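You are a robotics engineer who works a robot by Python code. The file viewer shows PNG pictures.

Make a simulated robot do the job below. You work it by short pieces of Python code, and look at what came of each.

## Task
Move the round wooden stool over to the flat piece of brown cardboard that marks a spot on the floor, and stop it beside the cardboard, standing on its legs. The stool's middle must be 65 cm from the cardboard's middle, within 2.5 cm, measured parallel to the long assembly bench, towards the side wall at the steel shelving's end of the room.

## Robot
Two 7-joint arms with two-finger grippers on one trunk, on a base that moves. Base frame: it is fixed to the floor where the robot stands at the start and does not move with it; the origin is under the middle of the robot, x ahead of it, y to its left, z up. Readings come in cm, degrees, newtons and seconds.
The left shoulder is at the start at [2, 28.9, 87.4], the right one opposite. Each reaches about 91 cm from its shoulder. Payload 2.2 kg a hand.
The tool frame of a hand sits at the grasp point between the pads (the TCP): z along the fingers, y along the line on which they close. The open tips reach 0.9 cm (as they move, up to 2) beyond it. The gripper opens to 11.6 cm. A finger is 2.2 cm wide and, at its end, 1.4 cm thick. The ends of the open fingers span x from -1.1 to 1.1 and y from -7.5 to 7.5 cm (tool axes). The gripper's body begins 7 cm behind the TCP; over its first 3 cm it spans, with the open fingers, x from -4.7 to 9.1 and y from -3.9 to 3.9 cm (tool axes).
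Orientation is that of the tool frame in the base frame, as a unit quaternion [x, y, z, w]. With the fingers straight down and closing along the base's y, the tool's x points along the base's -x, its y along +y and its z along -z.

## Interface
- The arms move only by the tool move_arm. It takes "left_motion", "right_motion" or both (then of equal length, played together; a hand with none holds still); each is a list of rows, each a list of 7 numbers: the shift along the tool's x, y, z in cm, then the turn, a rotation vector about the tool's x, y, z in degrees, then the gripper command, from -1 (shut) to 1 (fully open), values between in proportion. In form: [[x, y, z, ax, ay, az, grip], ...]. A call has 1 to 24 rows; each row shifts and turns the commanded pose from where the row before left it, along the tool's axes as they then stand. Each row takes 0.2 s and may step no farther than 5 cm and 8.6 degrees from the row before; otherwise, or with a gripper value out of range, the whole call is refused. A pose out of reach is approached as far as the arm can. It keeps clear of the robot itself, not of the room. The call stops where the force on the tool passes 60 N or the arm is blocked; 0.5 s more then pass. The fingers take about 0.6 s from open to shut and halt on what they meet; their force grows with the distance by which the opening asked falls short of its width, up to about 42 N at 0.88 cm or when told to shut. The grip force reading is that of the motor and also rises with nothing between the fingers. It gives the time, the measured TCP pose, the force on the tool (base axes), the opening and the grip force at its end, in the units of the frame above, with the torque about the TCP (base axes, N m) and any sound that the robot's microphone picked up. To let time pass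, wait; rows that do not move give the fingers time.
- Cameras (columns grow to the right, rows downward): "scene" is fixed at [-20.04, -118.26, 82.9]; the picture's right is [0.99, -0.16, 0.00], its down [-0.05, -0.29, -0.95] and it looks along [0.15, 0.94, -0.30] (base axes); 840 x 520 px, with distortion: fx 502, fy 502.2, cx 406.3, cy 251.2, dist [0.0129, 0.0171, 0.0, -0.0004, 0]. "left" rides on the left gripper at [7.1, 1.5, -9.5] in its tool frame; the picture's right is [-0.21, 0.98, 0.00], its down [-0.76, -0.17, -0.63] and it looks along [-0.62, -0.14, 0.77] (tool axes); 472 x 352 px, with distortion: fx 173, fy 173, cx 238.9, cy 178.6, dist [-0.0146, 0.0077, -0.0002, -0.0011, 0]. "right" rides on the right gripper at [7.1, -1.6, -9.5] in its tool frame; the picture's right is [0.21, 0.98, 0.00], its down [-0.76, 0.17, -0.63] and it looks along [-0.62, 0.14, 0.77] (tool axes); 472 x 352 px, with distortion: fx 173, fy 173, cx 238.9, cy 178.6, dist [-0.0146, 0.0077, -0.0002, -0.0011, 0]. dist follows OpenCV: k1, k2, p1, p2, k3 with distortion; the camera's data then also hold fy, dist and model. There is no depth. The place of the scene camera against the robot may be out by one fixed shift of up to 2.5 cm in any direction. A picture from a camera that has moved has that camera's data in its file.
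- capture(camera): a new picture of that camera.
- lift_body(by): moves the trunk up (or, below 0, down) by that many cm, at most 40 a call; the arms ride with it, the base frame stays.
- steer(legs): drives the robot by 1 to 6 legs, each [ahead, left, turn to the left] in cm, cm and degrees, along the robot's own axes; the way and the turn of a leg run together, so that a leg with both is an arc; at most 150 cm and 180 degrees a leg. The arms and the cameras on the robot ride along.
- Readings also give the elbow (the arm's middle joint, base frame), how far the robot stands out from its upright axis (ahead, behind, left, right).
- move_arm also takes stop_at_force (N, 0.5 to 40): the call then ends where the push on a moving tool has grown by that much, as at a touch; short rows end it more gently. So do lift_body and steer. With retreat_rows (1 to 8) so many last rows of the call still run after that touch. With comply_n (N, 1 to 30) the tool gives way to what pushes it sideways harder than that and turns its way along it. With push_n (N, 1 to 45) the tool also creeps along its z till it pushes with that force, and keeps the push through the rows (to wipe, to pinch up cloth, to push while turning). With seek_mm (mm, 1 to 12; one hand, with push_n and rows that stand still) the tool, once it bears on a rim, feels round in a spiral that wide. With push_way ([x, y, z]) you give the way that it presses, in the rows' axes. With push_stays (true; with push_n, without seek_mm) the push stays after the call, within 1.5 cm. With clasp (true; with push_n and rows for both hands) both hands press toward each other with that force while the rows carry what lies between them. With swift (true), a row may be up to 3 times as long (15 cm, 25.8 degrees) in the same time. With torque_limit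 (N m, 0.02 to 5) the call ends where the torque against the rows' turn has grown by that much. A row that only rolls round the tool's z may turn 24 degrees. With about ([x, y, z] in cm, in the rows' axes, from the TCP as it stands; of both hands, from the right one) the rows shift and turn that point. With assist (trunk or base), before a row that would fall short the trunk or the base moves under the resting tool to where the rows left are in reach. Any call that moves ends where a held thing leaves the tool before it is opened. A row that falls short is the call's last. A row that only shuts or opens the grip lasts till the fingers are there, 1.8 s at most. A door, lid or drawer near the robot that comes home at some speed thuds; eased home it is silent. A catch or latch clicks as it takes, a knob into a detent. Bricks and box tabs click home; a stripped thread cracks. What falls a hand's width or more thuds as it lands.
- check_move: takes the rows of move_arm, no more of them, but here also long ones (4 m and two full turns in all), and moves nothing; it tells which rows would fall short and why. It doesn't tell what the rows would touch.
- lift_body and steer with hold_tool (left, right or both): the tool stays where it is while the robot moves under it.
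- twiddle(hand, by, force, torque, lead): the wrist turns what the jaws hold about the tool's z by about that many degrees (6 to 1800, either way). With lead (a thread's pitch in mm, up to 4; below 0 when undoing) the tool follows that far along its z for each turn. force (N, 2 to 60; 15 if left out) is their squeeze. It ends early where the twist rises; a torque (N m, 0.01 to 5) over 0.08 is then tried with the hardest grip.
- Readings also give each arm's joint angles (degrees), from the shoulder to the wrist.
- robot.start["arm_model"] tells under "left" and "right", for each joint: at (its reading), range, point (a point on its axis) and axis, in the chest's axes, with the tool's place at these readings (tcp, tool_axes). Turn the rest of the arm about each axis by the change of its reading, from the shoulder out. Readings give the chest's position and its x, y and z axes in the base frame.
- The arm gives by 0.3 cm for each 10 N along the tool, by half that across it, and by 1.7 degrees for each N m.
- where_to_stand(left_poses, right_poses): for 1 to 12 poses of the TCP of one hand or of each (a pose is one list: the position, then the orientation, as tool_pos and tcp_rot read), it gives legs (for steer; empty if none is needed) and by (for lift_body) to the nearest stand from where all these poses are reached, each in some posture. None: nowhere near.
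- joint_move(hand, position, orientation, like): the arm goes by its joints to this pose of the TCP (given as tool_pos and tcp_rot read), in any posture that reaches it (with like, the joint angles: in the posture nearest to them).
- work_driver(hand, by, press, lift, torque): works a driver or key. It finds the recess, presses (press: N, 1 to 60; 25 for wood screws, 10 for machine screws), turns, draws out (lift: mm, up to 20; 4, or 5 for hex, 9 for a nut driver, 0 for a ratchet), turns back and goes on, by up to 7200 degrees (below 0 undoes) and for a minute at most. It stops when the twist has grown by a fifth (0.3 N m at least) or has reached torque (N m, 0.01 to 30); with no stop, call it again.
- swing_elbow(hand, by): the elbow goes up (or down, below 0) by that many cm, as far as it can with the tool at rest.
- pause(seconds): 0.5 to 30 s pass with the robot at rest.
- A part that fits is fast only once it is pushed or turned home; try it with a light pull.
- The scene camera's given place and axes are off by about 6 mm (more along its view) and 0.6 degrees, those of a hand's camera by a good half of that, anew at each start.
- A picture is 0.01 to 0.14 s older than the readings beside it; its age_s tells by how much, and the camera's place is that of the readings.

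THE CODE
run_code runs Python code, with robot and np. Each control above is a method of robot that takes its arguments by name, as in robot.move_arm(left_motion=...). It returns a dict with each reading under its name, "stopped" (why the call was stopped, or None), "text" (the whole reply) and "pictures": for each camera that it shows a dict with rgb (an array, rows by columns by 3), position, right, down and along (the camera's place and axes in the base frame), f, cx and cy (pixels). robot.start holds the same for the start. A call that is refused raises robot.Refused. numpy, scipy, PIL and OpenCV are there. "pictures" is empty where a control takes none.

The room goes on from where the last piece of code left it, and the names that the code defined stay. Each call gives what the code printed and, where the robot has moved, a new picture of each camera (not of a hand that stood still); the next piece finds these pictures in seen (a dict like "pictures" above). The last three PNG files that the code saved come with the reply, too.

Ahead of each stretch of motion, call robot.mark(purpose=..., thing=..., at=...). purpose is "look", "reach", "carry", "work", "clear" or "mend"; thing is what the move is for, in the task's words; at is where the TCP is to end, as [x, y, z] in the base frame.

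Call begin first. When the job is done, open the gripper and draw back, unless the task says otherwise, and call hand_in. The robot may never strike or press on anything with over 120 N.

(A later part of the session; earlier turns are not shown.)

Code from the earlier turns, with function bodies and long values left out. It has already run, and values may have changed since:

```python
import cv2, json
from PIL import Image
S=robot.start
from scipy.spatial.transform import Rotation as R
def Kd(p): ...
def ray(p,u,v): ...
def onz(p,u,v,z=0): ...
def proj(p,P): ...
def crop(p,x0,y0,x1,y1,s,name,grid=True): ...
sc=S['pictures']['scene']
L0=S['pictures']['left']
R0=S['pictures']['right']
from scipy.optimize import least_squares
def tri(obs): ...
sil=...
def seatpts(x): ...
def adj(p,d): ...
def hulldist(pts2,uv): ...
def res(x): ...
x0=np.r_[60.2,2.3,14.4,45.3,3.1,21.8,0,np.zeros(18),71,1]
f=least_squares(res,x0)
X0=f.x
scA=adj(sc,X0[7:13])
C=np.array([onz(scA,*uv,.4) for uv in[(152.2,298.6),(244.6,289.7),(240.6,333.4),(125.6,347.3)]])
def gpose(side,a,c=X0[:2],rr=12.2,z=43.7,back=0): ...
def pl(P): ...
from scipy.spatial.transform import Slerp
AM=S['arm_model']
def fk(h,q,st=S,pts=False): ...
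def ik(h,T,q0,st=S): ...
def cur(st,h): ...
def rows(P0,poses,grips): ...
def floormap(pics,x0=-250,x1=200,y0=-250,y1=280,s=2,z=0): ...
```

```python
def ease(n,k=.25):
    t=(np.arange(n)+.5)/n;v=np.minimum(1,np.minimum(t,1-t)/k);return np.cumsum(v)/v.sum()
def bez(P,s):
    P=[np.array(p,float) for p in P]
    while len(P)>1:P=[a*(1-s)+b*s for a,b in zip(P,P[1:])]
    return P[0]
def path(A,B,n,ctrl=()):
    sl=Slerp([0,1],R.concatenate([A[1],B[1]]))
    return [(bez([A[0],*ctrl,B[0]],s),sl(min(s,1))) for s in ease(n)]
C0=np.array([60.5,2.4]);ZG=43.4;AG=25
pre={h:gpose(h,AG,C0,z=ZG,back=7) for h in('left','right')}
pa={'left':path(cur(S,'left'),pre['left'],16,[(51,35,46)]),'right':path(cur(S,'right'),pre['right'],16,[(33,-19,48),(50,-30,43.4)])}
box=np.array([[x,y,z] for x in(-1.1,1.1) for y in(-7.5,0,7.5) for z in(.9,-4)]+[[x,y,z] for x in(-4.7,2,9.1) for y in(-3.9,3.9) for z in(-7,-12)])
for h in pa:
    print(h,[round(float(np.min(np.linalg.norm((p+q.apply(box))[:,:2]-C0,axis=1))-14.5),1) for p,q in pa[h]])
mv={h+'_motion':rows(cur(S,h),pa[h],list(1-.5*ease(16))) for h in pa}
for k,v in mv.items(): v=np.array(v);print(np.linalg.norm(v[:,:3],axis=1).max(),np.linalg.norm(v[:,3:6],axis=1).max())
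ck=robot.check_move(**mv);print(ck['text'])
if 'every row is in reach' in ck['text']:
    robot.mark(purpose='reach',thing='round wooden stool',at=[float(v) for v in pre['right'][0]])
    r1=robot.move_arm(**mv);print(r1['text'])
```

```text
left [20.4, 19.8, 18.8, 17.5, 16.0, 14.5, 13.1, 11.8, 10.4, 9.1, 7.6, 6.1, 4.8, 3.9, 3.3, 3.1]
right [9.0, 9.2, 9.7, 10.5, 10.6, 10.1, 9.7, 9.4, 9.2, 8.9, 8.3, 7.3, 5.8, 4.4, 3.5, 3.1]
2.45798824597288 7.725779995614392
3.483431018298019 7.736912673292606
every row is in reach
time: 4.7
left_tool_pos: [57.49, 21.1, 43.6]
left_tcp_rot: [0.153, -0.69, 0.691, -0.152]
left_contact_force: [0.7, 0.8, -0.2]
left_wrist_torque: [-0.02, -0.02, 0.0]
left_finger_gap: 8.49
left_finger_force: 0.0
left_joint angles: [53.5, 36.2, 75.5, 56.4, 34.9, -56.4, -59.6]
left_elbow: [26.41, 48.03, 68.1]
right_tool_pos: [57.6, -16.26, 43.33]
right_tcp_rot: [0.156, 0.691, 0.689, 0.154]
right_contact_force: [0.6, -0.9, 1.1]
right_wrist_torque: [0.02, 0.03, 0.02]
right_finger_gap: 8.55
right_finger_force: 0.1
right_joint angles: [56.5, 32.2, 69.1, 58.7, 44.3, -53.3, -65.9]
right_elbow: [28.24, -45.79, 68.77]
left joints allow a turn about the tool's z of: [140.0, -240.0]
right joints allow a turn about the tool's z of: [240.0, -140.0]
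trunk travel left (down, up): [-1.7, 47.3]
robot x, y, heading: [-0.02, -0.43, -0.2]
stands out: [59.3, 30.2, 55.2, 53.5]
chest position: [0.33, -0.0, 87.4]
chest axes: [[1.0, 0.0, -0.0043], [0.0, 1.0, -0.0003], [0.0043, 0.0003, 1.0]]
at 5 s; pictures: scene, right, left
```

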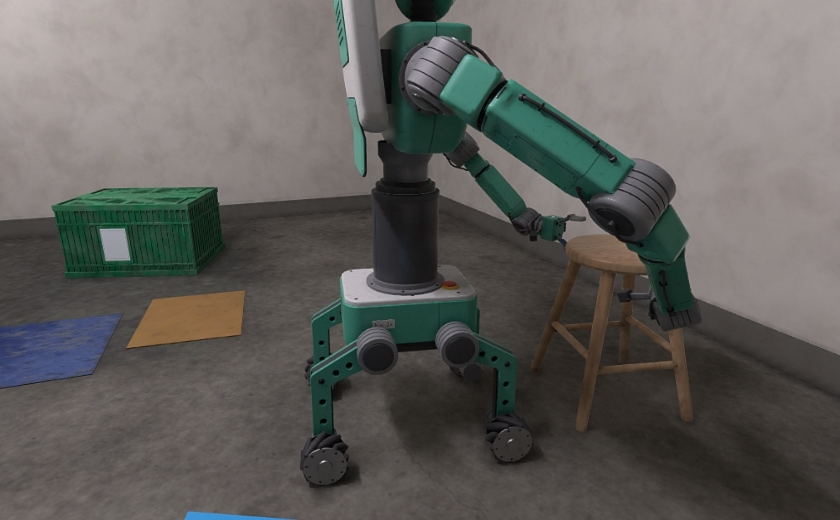

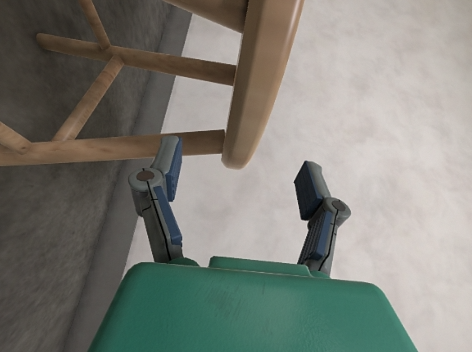

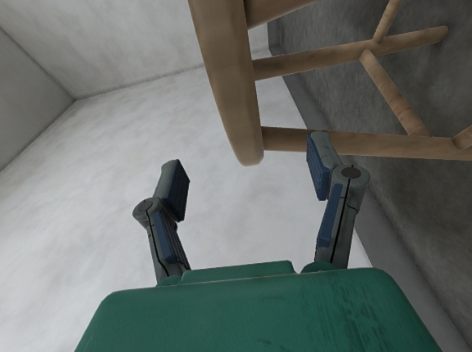

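```python
P1=dict(seen)
ims=[]
for h in('left','right'):
    p=P1[h];im=cv2.resize(p['rgb'],None,fx=3,fy=3,interpolation=cv2.INTER_CUBIC)
    P=seatpts(X0);c=(P-p['position'])@np.array([p['right'],p['down'],p['along']]).T;P=P[(c[:,2]>1)&(np.hypot(c[:,0],c[:,1])<1.8*c[:,2])]
    hull=cv2.convexHull(((proj(p,P)+.5)*3).astype(np.int32));cv2.polylines(im,[hull],True,(255,0,0),1)
    a=np.radians(X0[6]+np.array([135,225,315,45]));F=np.c_[X0[0]+X0[5]*np.cos(a),X0[1]+X0[5]*np.sin(a),np.zeros(4)]
    for u in proj(p,F[2:]):cv2.circle(im,tuple(((u+.5)*3).astype(int).tolist()),3,(0,255,255),-1)
    Image.fromarray(im[:660]).save(h+'.png')
```

```text
at 5 s; pictures: left.png, right.png
```

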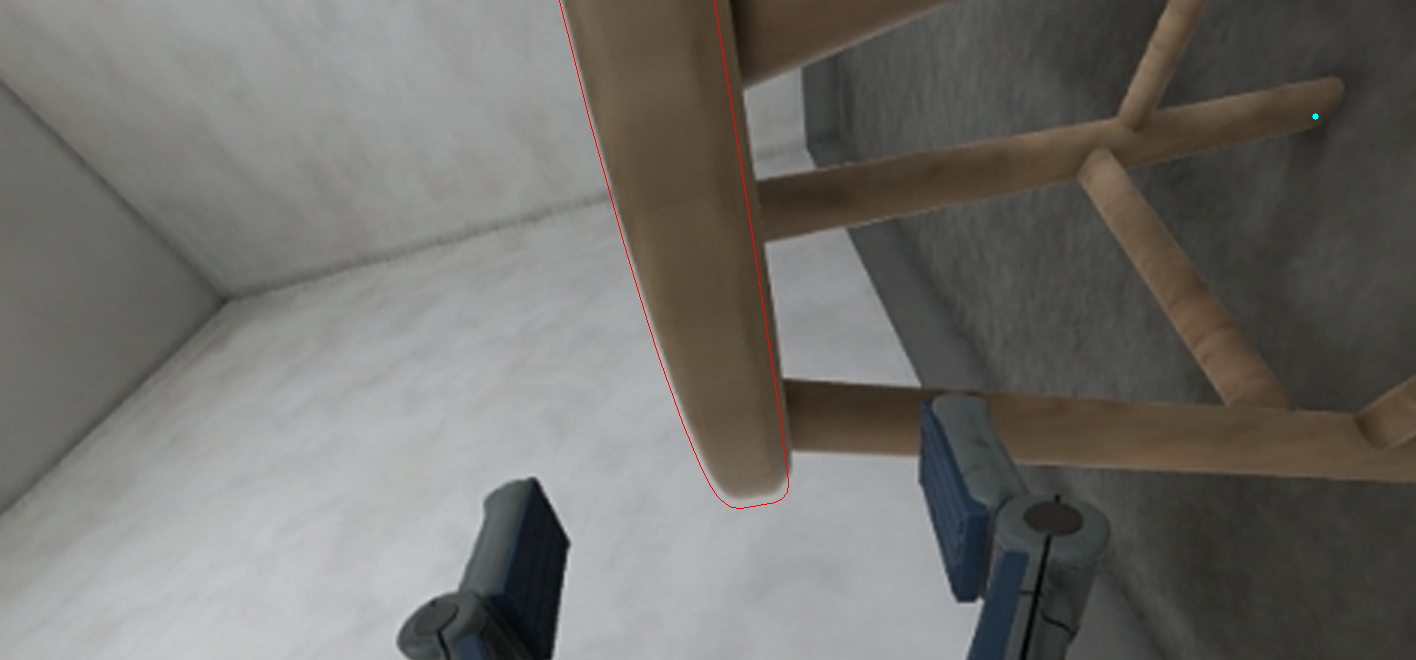

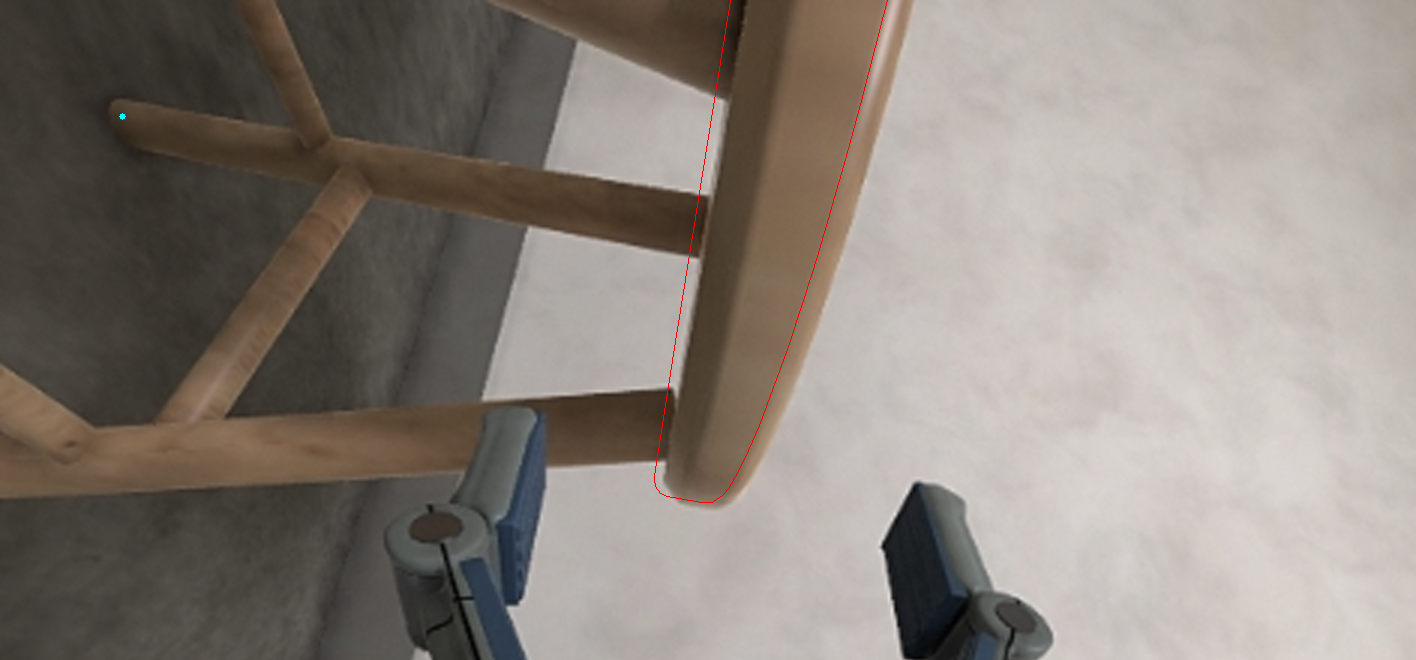

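```python
C0=np.array([60.4,2.2])
G={h:gpose(h,AG,C0,rr=12.0,z=43.4) for h in('left','right')}
mv={}
for h in G:
    A=cur(r1,h);mv[h+'_motion']=rows(A,path(A,G[h],6)+[G[h]],[.5]*6+[-1])
robot.mark(purpose='reach',thing='round wooden stool',at=[float(v) for v in G['right'][0]])
r2=robot.move_arm(**mv);print(r2['text'])
```

```text
time: 7.8
left_tool_pos: [60.27, 13.98, 43.44]
left_tcp_rot: [-0.153, 0.692, -0.689, 0.155]
left_contact_force: [-2.9, 0.5, 1.1]
left_wrist_torque: [0.23, 0.16, -0.13]
left_finger_gap: 3.02
left_finger_force: 41.4
left_joint angles: [54.1, 27.3, 76.4, 50.9, 36.2, -52.3, -59.5]
left_elbow: [29.03, 42.69, 67.12]
right_tool_pos: [60.06, -9.87, 43.28]
right_tcp_rot: [0.154, 0.69, 0.691, 0.153]
right_contact_force: [-1.9, 0.9, -1.9]
right_wrist_torque: [-0.16, 0.23, -0.2]
right_finger_gap: 3.03
right_finger_force: 42.3
right_joint angles: [56.5, 23.1, 70.2, 51.5, 45.3, -50.9, -64.7]
right_elbow: [30.43, -40.48, 67.38]
left joints allow a turn about the tool's z of: [140.0, -240.0]
right joints allow a turn about the tool's z of: [240.0, -140.0]
trunk travel left (down, up): [-1.7, 47.3]
robot x, y, heading: [-0.03, -0.43, -0.2]
stands out: [62.2, 30.2, 50.3, 48.3]
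chest position: [0.41, -0.02, 87.26]
chest axes: [[1.0, 0.0, -0.0056], [0.0, 1.0, -0.0002], [0.0056, 0.0002, 1.0]]
at 8 s; pictures: scene, right, left
```

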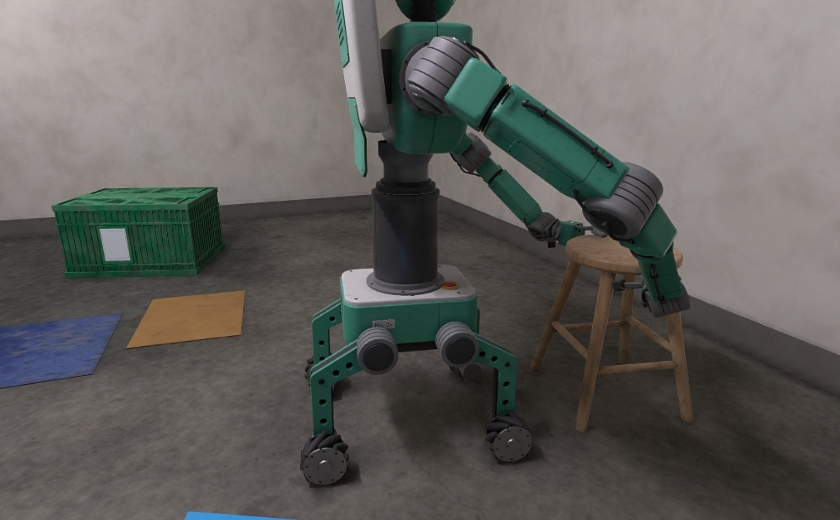

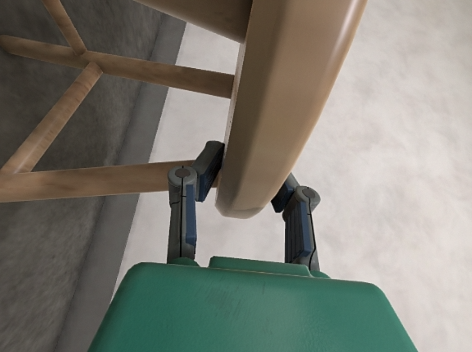

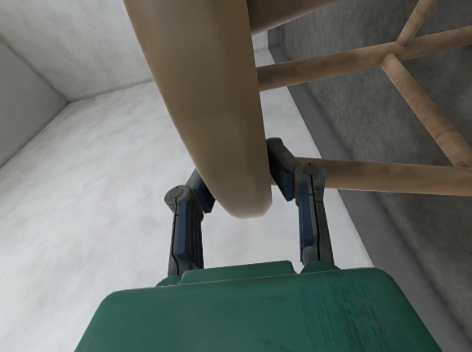

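```python
P2=dict(seen)
robot.mark(purpose='carry',thing='round wooden stool',at=[60.1,-9.9,50.3])
r3=robot.lift_body(by=7);print(r3['text'])
```

```text
time: 9.8
left_tool_pos: [60.45, 13.98, 50.24]
left_tcp_rot: [-0.153, 0.692, -0.688, 0.155]
left_contact_force: [0.0, -1.8, -15.2]
left_wrist_torque: [0.05, 0.03, -0.03]
left_finger_gap: 3.02
left_finger_force: 41.5
left_joint angles: [53.8, 27.6, 77.2, 51.5, 35.6, -51.7, -59.6]
left_elbow: [28.88, 42.95, 74.16]
right_tool_pos: [60.32, -9.73, 50.39]
right_tcp_rot: [0.151, 0.693, 0.688, 0.152]
right_contact_force: [-1.2, 1.5, -17.8]
right_wrist_torque: [-0.43, 0.01, 0.06]
right_finger_gap: 3.03
right_finger_force: 41.8
right_joint angles: [56.9, 23.5, 69.9, 52.2, 45.3, -50.5, -65.0]
right_elbow: [30.51, -40.7, 74.76]
trunk travel left (down, up): [-8.7, 40.3]
robot x, y, heading: [-0.02, -0.43, -0.2]
stands out: [62.4, 30.1, 50.4, 48.5]
chest position: [0.82, 0.13, 94.3]
chest axes: [[1.0, 0.0, -0.0089], [0.0, 1.0, -0.0005], [0.0089, 0.0005, 1.0]]
at 10 s; pictures: scene, right, left
```

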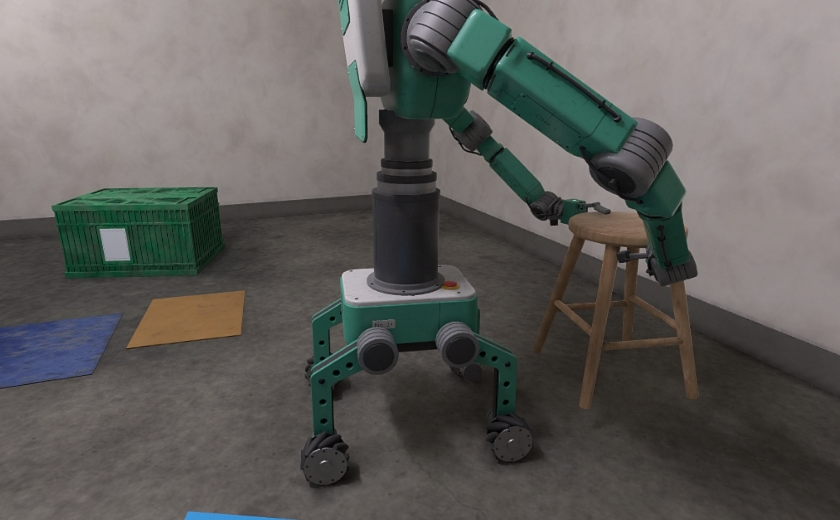

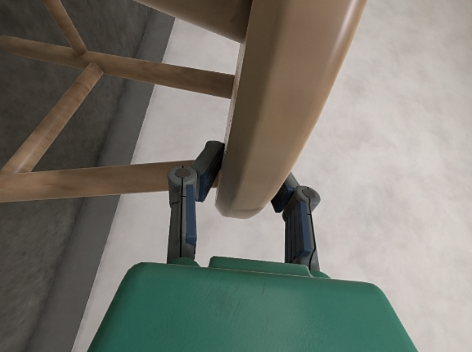

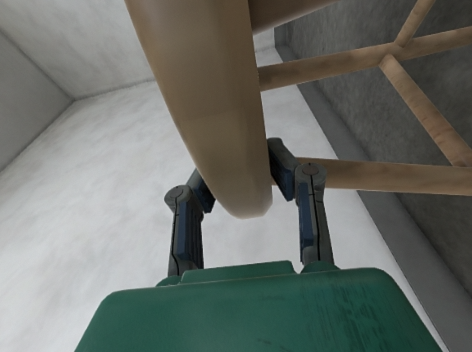

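```python
P3=dict(seen)
def leg(st,x,y,hd):
    x0,y0,h0=st['robot x, y, heading'];dh=(hd-h0+180)%360-180;t=np.radians(dh);h=np.radians(h0)
    d=np.array([[np.cos(h),np.sin(h)],[-np.sin(h),np.cos(h)]])@[x-x0,y-y0]
    V=np.eye(2) if abs(t)<1e-6 else np.array([[np.sin(t),-(1-np.cos(t))],[1-np.cos(t),np.sin(t)]])/t
    return [float(v) for v in (*np.linalg.solve(V,d),dh)]
lg=leg(r3,2,6,117);print(lg)
robot.mark(purpose='carry',thing='round wooden stool',at=[-17,64,50.4])
r4=robot.steer(legs=[lg]);print(r4['text'])
```

```text
[7.830597581319912, 1.9755955571623578, 117.19999999999999]
time: 15.0
left_tool_pos: [-39.35, 52.75, 50.27]
left_tcp_rot: [0.673, -0.221, 0.22, -0.67]
left_contact_force: [0.2, 1.9, -15.1]
left_wrist_torque: [-0.03, -0.08, 0.01]
left_finger_gap: 3.02
left_finger_force: 42.3
left_joint angles: [53.8, 27.6, 77.2, 51.5, 35.6, -51.9, -59.6]
left_elbow: [-49.67, 11.27, 74.0]
right_tool_pos: [-18.26, 64.01, 50.41]
right_tcp_rot: [0.518, -0.485, -0.484, 0.513]
right_contact_force: [-0.5, -0.8, -18.5]
right_wrist_torque: [0.18, -0.21, 0.01]
right_finger_gap: 3.03
right_finger_force: 41.9
right_joint angles: [57.0, 23.6, 69.9, 52.5, 45.3, -50.2, -65.0]
right_elbow: [23.13, 52.58, 74.84]
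trunk travel left (down, up): [-8.8, 40.2]
robot x, y, heading: [1.52, 6.43, 118.2]
stands out: [62.4, 30.3, 50.5, 48.5]
chest position: [1.46, 7.04, 94.41]
chest axes: [[-0.4761, 0.8793, -0.0089], [-0.8794, -0.4761, -0.001], [-0.0051, 0.0073, 1.0]]
at 15 s; pictures: scene, right, left
```

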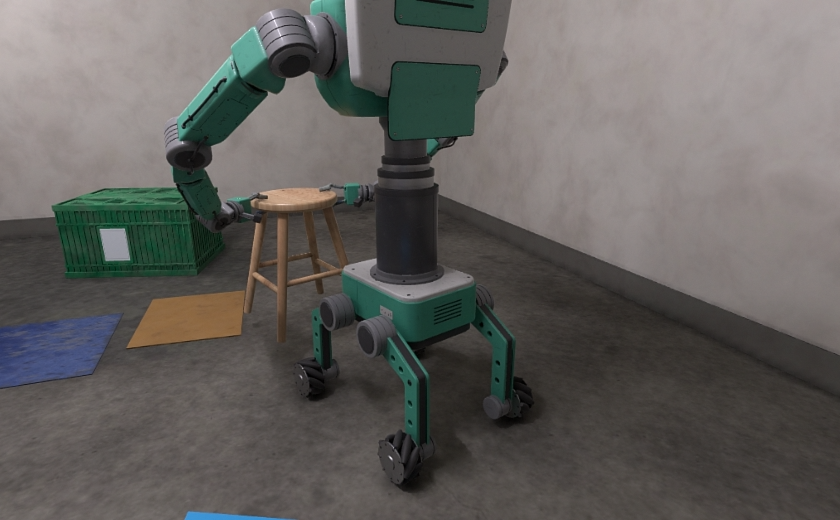

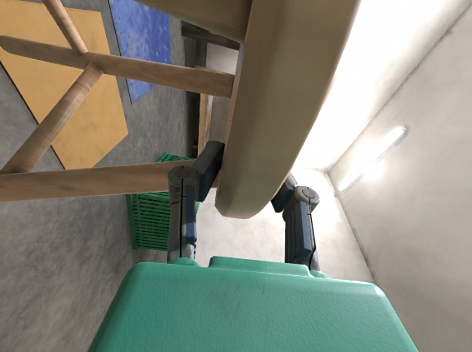

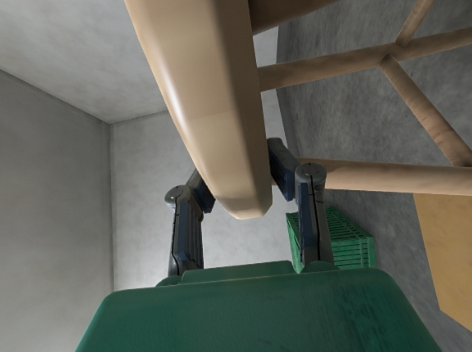

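```python
P4=dict(seen)
def sample(p,D):
    c=D@np.array([p['right'],p['down'],p['along']]).T
    zz=np.where(c[...,2]>1e-3,c[...,2],1e-3);x=c[...,0]/zz;y=c[...,1]/zz;r2=x*x+y*y;k1,k2,p1,p2,_=p['dist'];k=1+k1*r2+k2*r2*r2
    u=p['f']*(x*k+2*p1*x*y+p2*(r2+2*x*x))+p['cx'];v=p['fy']*(y*k+p1*(r2+2*y*y)+2*p2*x*y)+p['cy']
    u[(r2>4)|(c[...,2]<=1e-3)]=-10
    return cv2.remap(p['rgb'],u.astype(np.float32),np.clip(v,-10,2000).astype(np.float32),cv2.INTER_CUBIC)
def upright(p,az,el=0,f=600,W=1200,H=900):
    az,el=np.radians([az,el]);A=np.array([np.cos(az)*np.cos(el),np.sin(az)*np.cos(el),np.sin(el)]);Rt=np.array([np.sin(az),-np.cos(az),0]);Dn=np.cross(A,Rt)
    u,v=np.meshgrid(np.arange(W)-W/2,np.arange(H)-H/2)
    return sample(p,A+u[...,None]/f*Rt+v[...,None]/f*Dn)
Image.fromarray(upright(P4['right'],160,-15,800)).save('a.png')
crop(P4['right'],0,0,250,190,5,'b.png')
crop(P4['left'],372,170,472,352,5,'c.png')
```

```text
at 15 s; pictures: a.png, b.png, c.png
```

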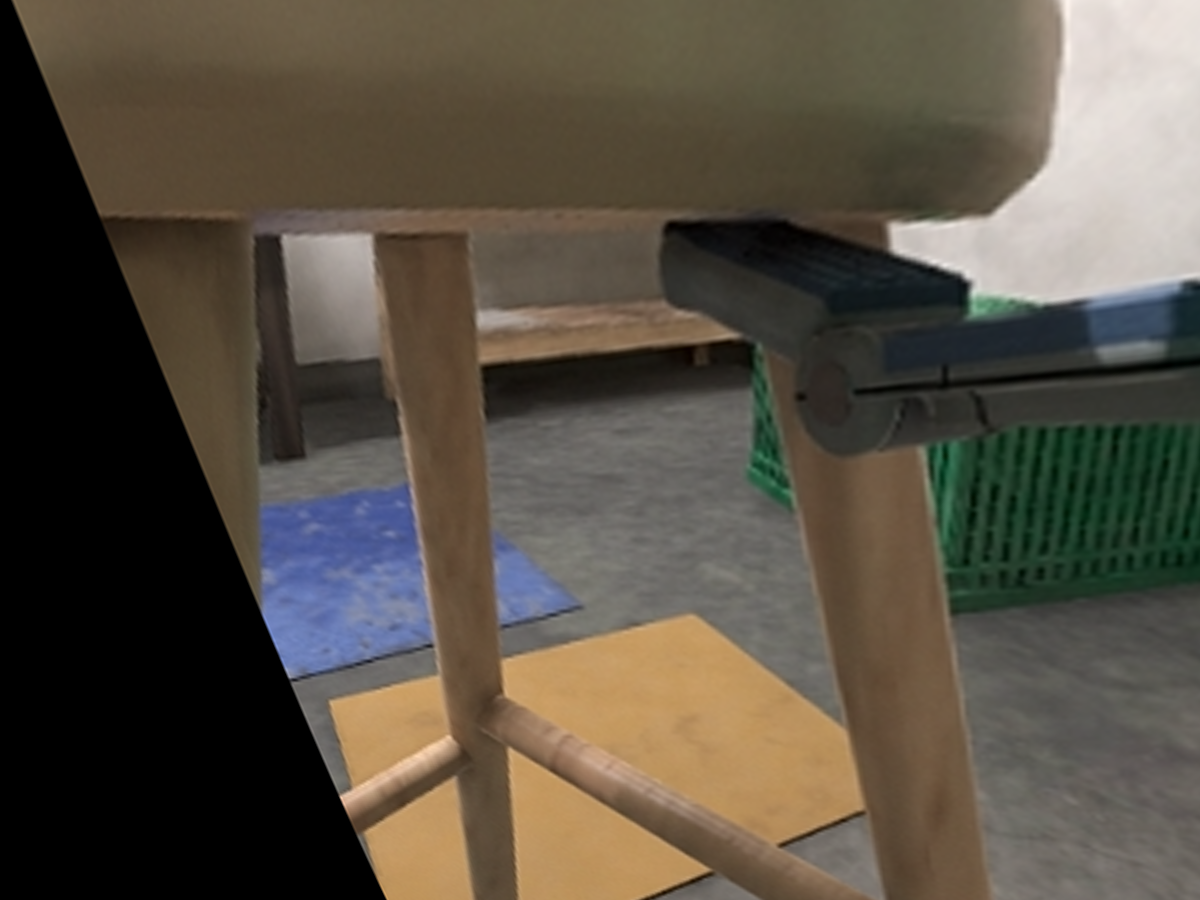

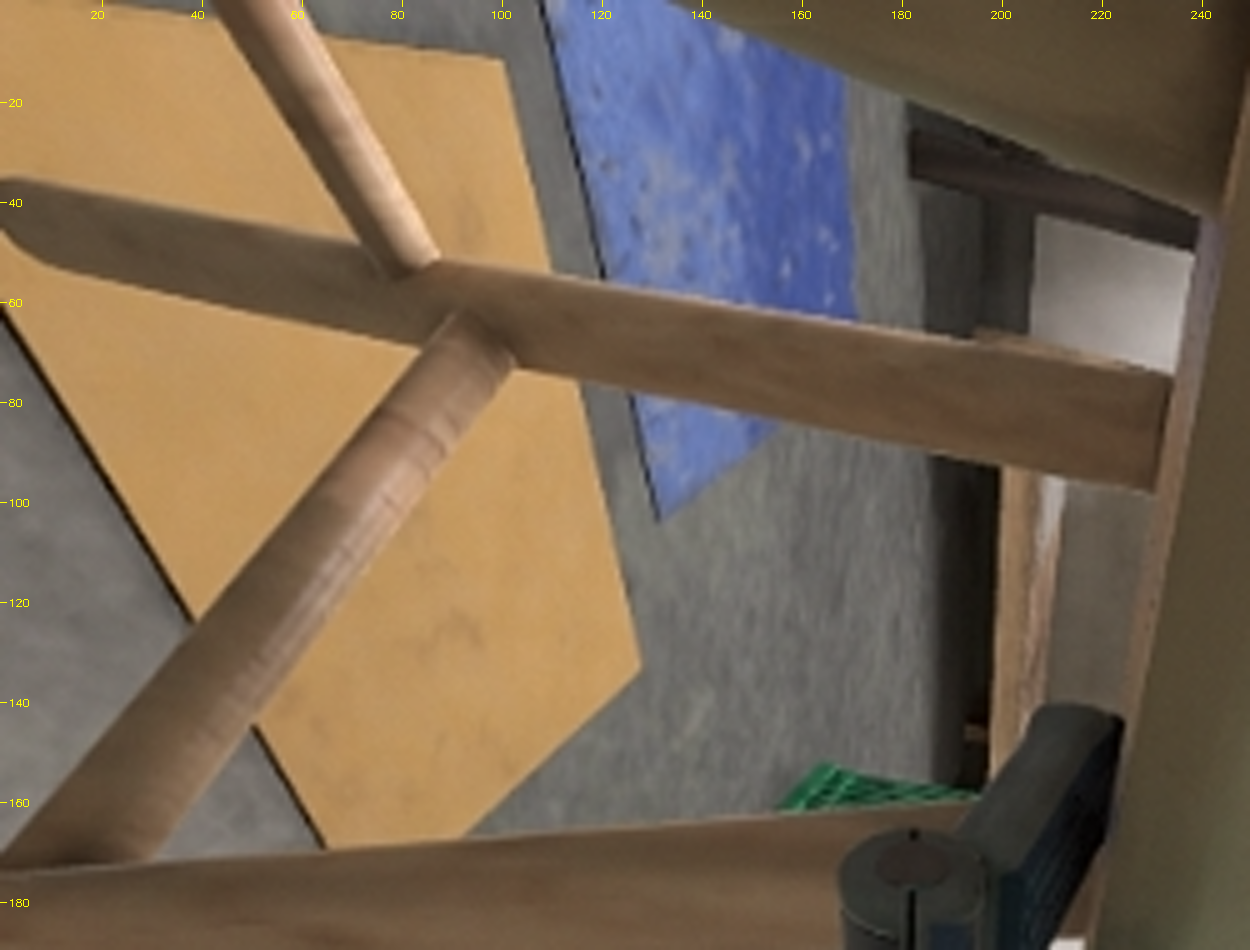

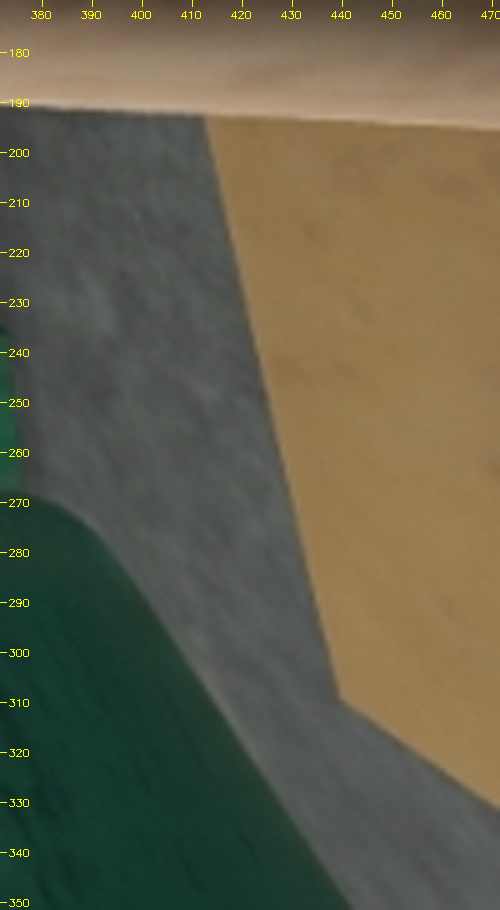

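```python
r,l=P4['right'],P4['left']
print(r['position'],l['position'])
for uv in[(127.8,133),(100.5,11.2),(60,161),(1,61),(30,1.5),(95,164.5)]:print('R',onz(r,*uv,.4))
for uv in[(439.3,309.5),(413,193),(471,331)]:print('L',onz(l,*uv,.4))
for uv in[(181.5,30),(194.5,66),(192.5,146),(196,50),(131.5,104)]:print('F',onz(r,*uv))
Image.fromarray(np.hstack([floormap([p],-120,-30,30,130,5,.4) for p in(scA,r,l)])).save('a.png')
```

```text
[-8.24 57.51 48.95] [-39.22  40.92  48.79]
R [-95.34 102.25   0.4 ]
R [-90.53  55.96   0.4 ]
R [-55.83  96.17   0.4 ]
R [-53.24  69.81   0.4 ]
R [-65.11  58.59   0.4 ]
R [-68.68 105.37   0.4 ]
L [-93.7  101.15   0.4 ]
L [-56.2  104.54   0.4 ]
L [-92.65  93.23   0.4 ]
F [-196.9    51.08    0.  ]
F [-260.71   79.73   -0.  ]
F [-288.46  202.05    0.  ]
F [-263.57   63.47    0.  ]
F [-103.4   89.6    0. ]
at 15 s; pictures: a.png
```

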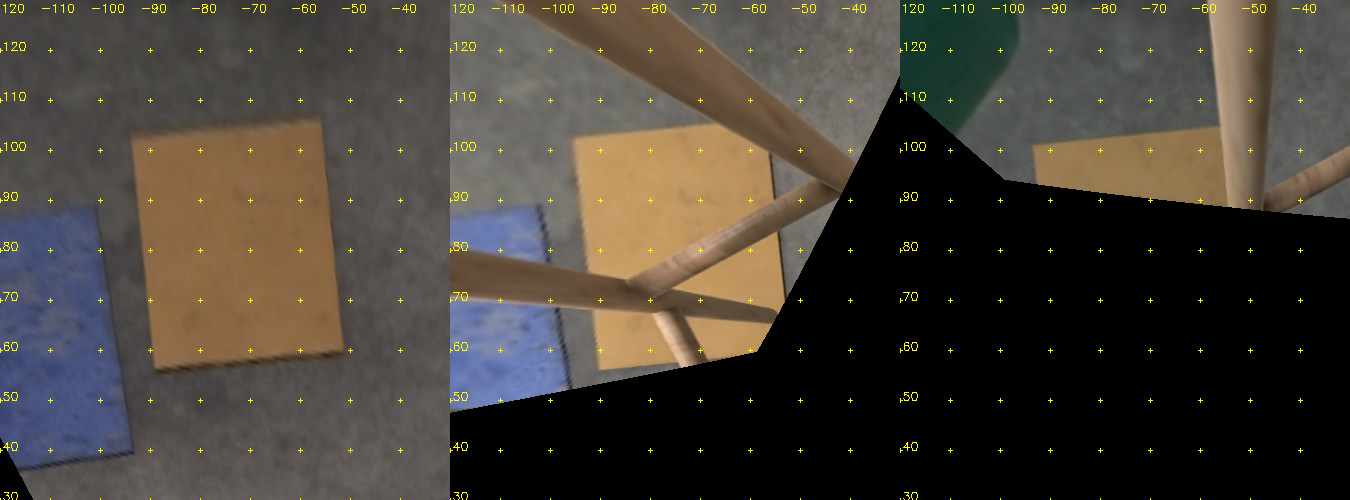

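```python
lg=leg(r4,1.2,14.5,160);print(lg)
robot.mark(purpose='carry',thing='round wooden stool',at=[-52,44,50.4])
r5=robot.steer(legs=[lg]);print(r5['text'])
P5=r5['pictures'] 
print(P5.keys())
if 'right' in P5:
    Image.fromarray(upright(P5['right'],195,-5,700)).save('a.png')
    Image.fromarray(upright(P5['left'],130,-15,700)).save('b.png')
```

```text
[5.650100831887267, -6.022902454463394, 41.80000000000001]
time: 17.4
left_tool_pos: [-60.2, 21.01, 50.34]
left_tcp_rot: [0.707, 0.038, -0.037, -0.705]
left_contact_force: [-0.2, -0.3, -16.4]
left_wrist_torque: [-0.01, -0.13, -0.03]
left_finger_gap: 3.02
left_finger_force: 41.8
left_joint angles: [53.8, 27.7, 77.2, 51.6, 35.6, -51.8, -59.5]
left_elbow: [-39.96, -16.65, 74.23]
right_tool_pos: [-52.37, 43.54, 50.55]
right_tcp_rot: [0.659, -0.265, -0.265, 0.652]
right_contact_force: [0.5, -0.1, -17.3]
right_wrist_torque: [0.06, 0.05, 0.04]
right_finger_gap: 3.03
right_finger_force: 42.4
right_joint angles: [57.1, 23.8, 69.9, 52.9, 45.3, -50.0, -65.0]
right_elbow: [-13.58, 62.95, 74.83]
trunk travel left (down, up): [-8.8, 40.2]
robot x, y, heading: [1.51, 14.12, 161.0]
stands out: [62.3, 30.2, 50.5, 48.7]
chest position: [0.7, 14.8, 94.24]
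chest axes: [[-0.9448, 0.3274, -0.0087], [-0.3274, -0.9449, -0.0005], [-0.0084, 0.0024, 1.0]]
dict_keys([])
at 17 s; pictures: scene, right, left
```

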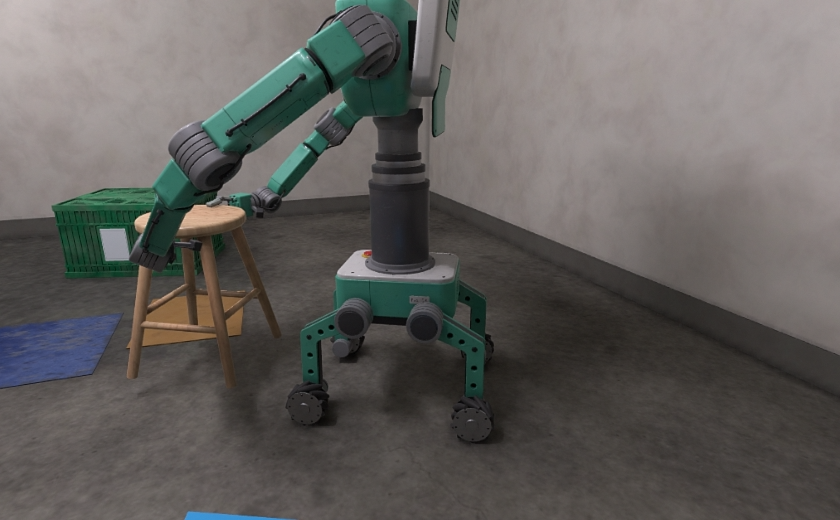

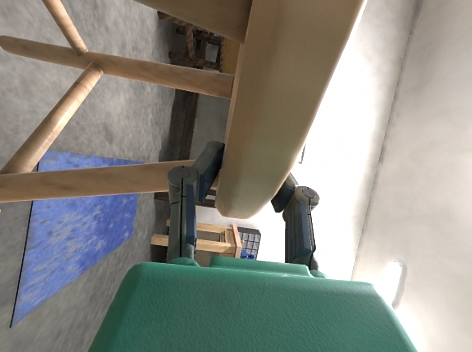

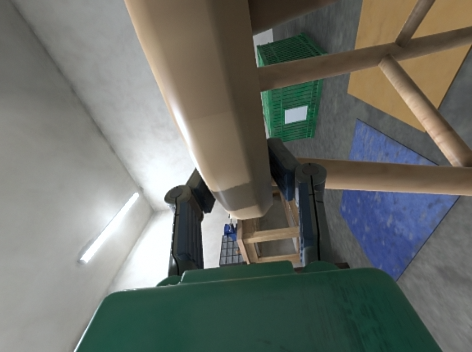

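```python
P5=dict(seen)
def gam(im,g=.65): return (255*(im/255.)**g).astype(np.uint8)
Image.fromarray(gam(upright(P5['right'],195,-3,850,1500,900))).save('a.png')
Image.fromarray(gam(upright(P5['left'],130,-15,750,1400,1000))).save('b.png')
```

```text
at 17 s; pictures: a.png, b.png
```

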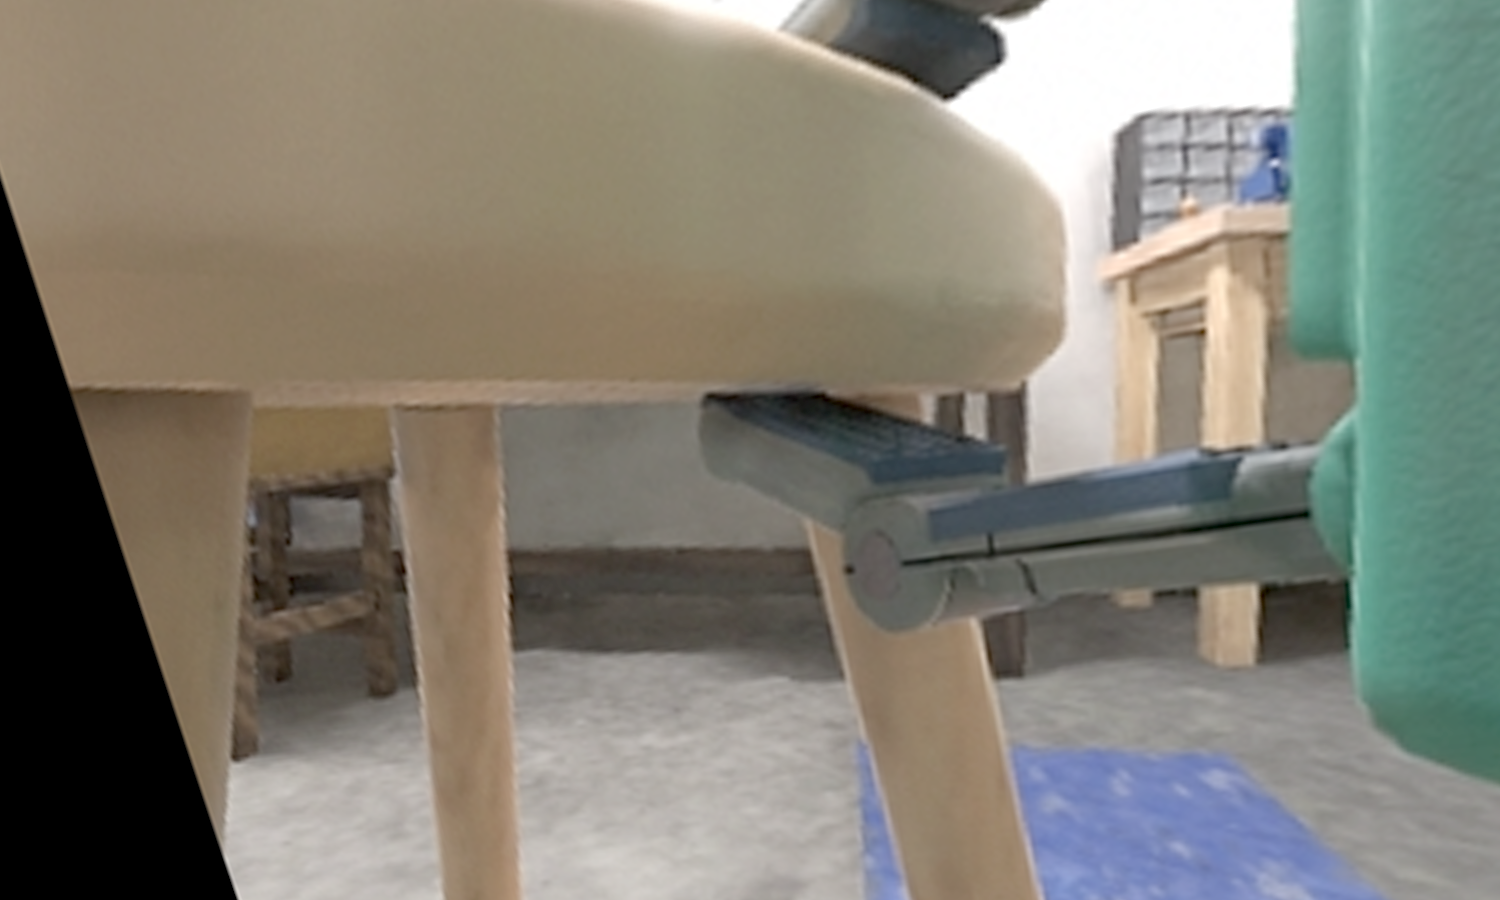

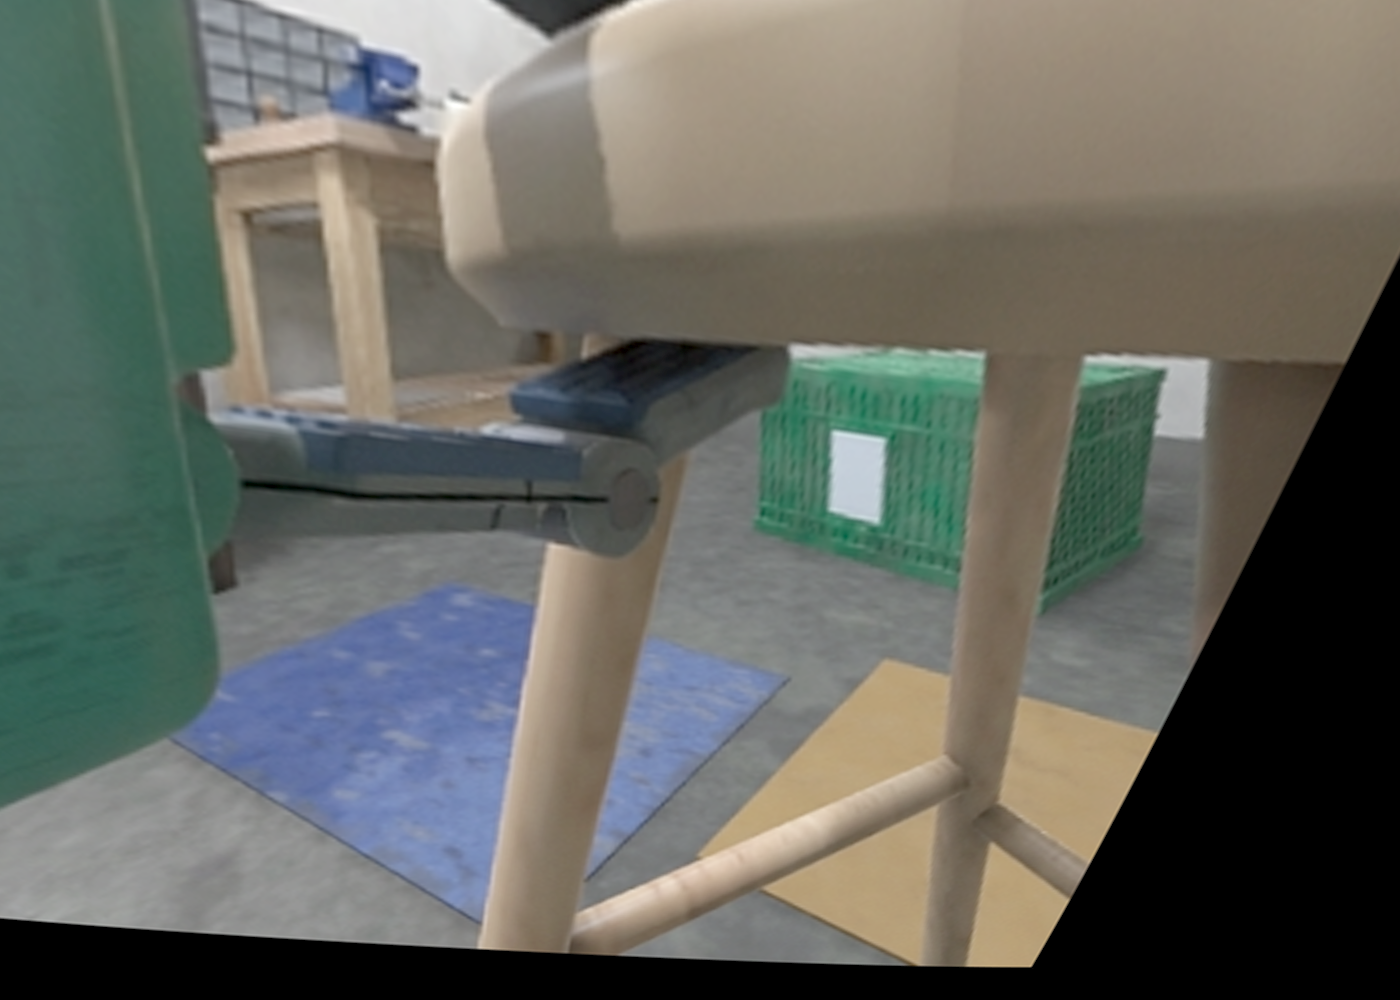

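```python
crop(P5['left'],300,0,472,200,6,'a.png')
crop(P5['right'],0,130,180,345,5,'b.png')
crop(gam(P5['right']['rgb']),130,0,250,270,5,'c.png')
```

```text
at 17 s; pictures: a.png, b.png, c.png
```

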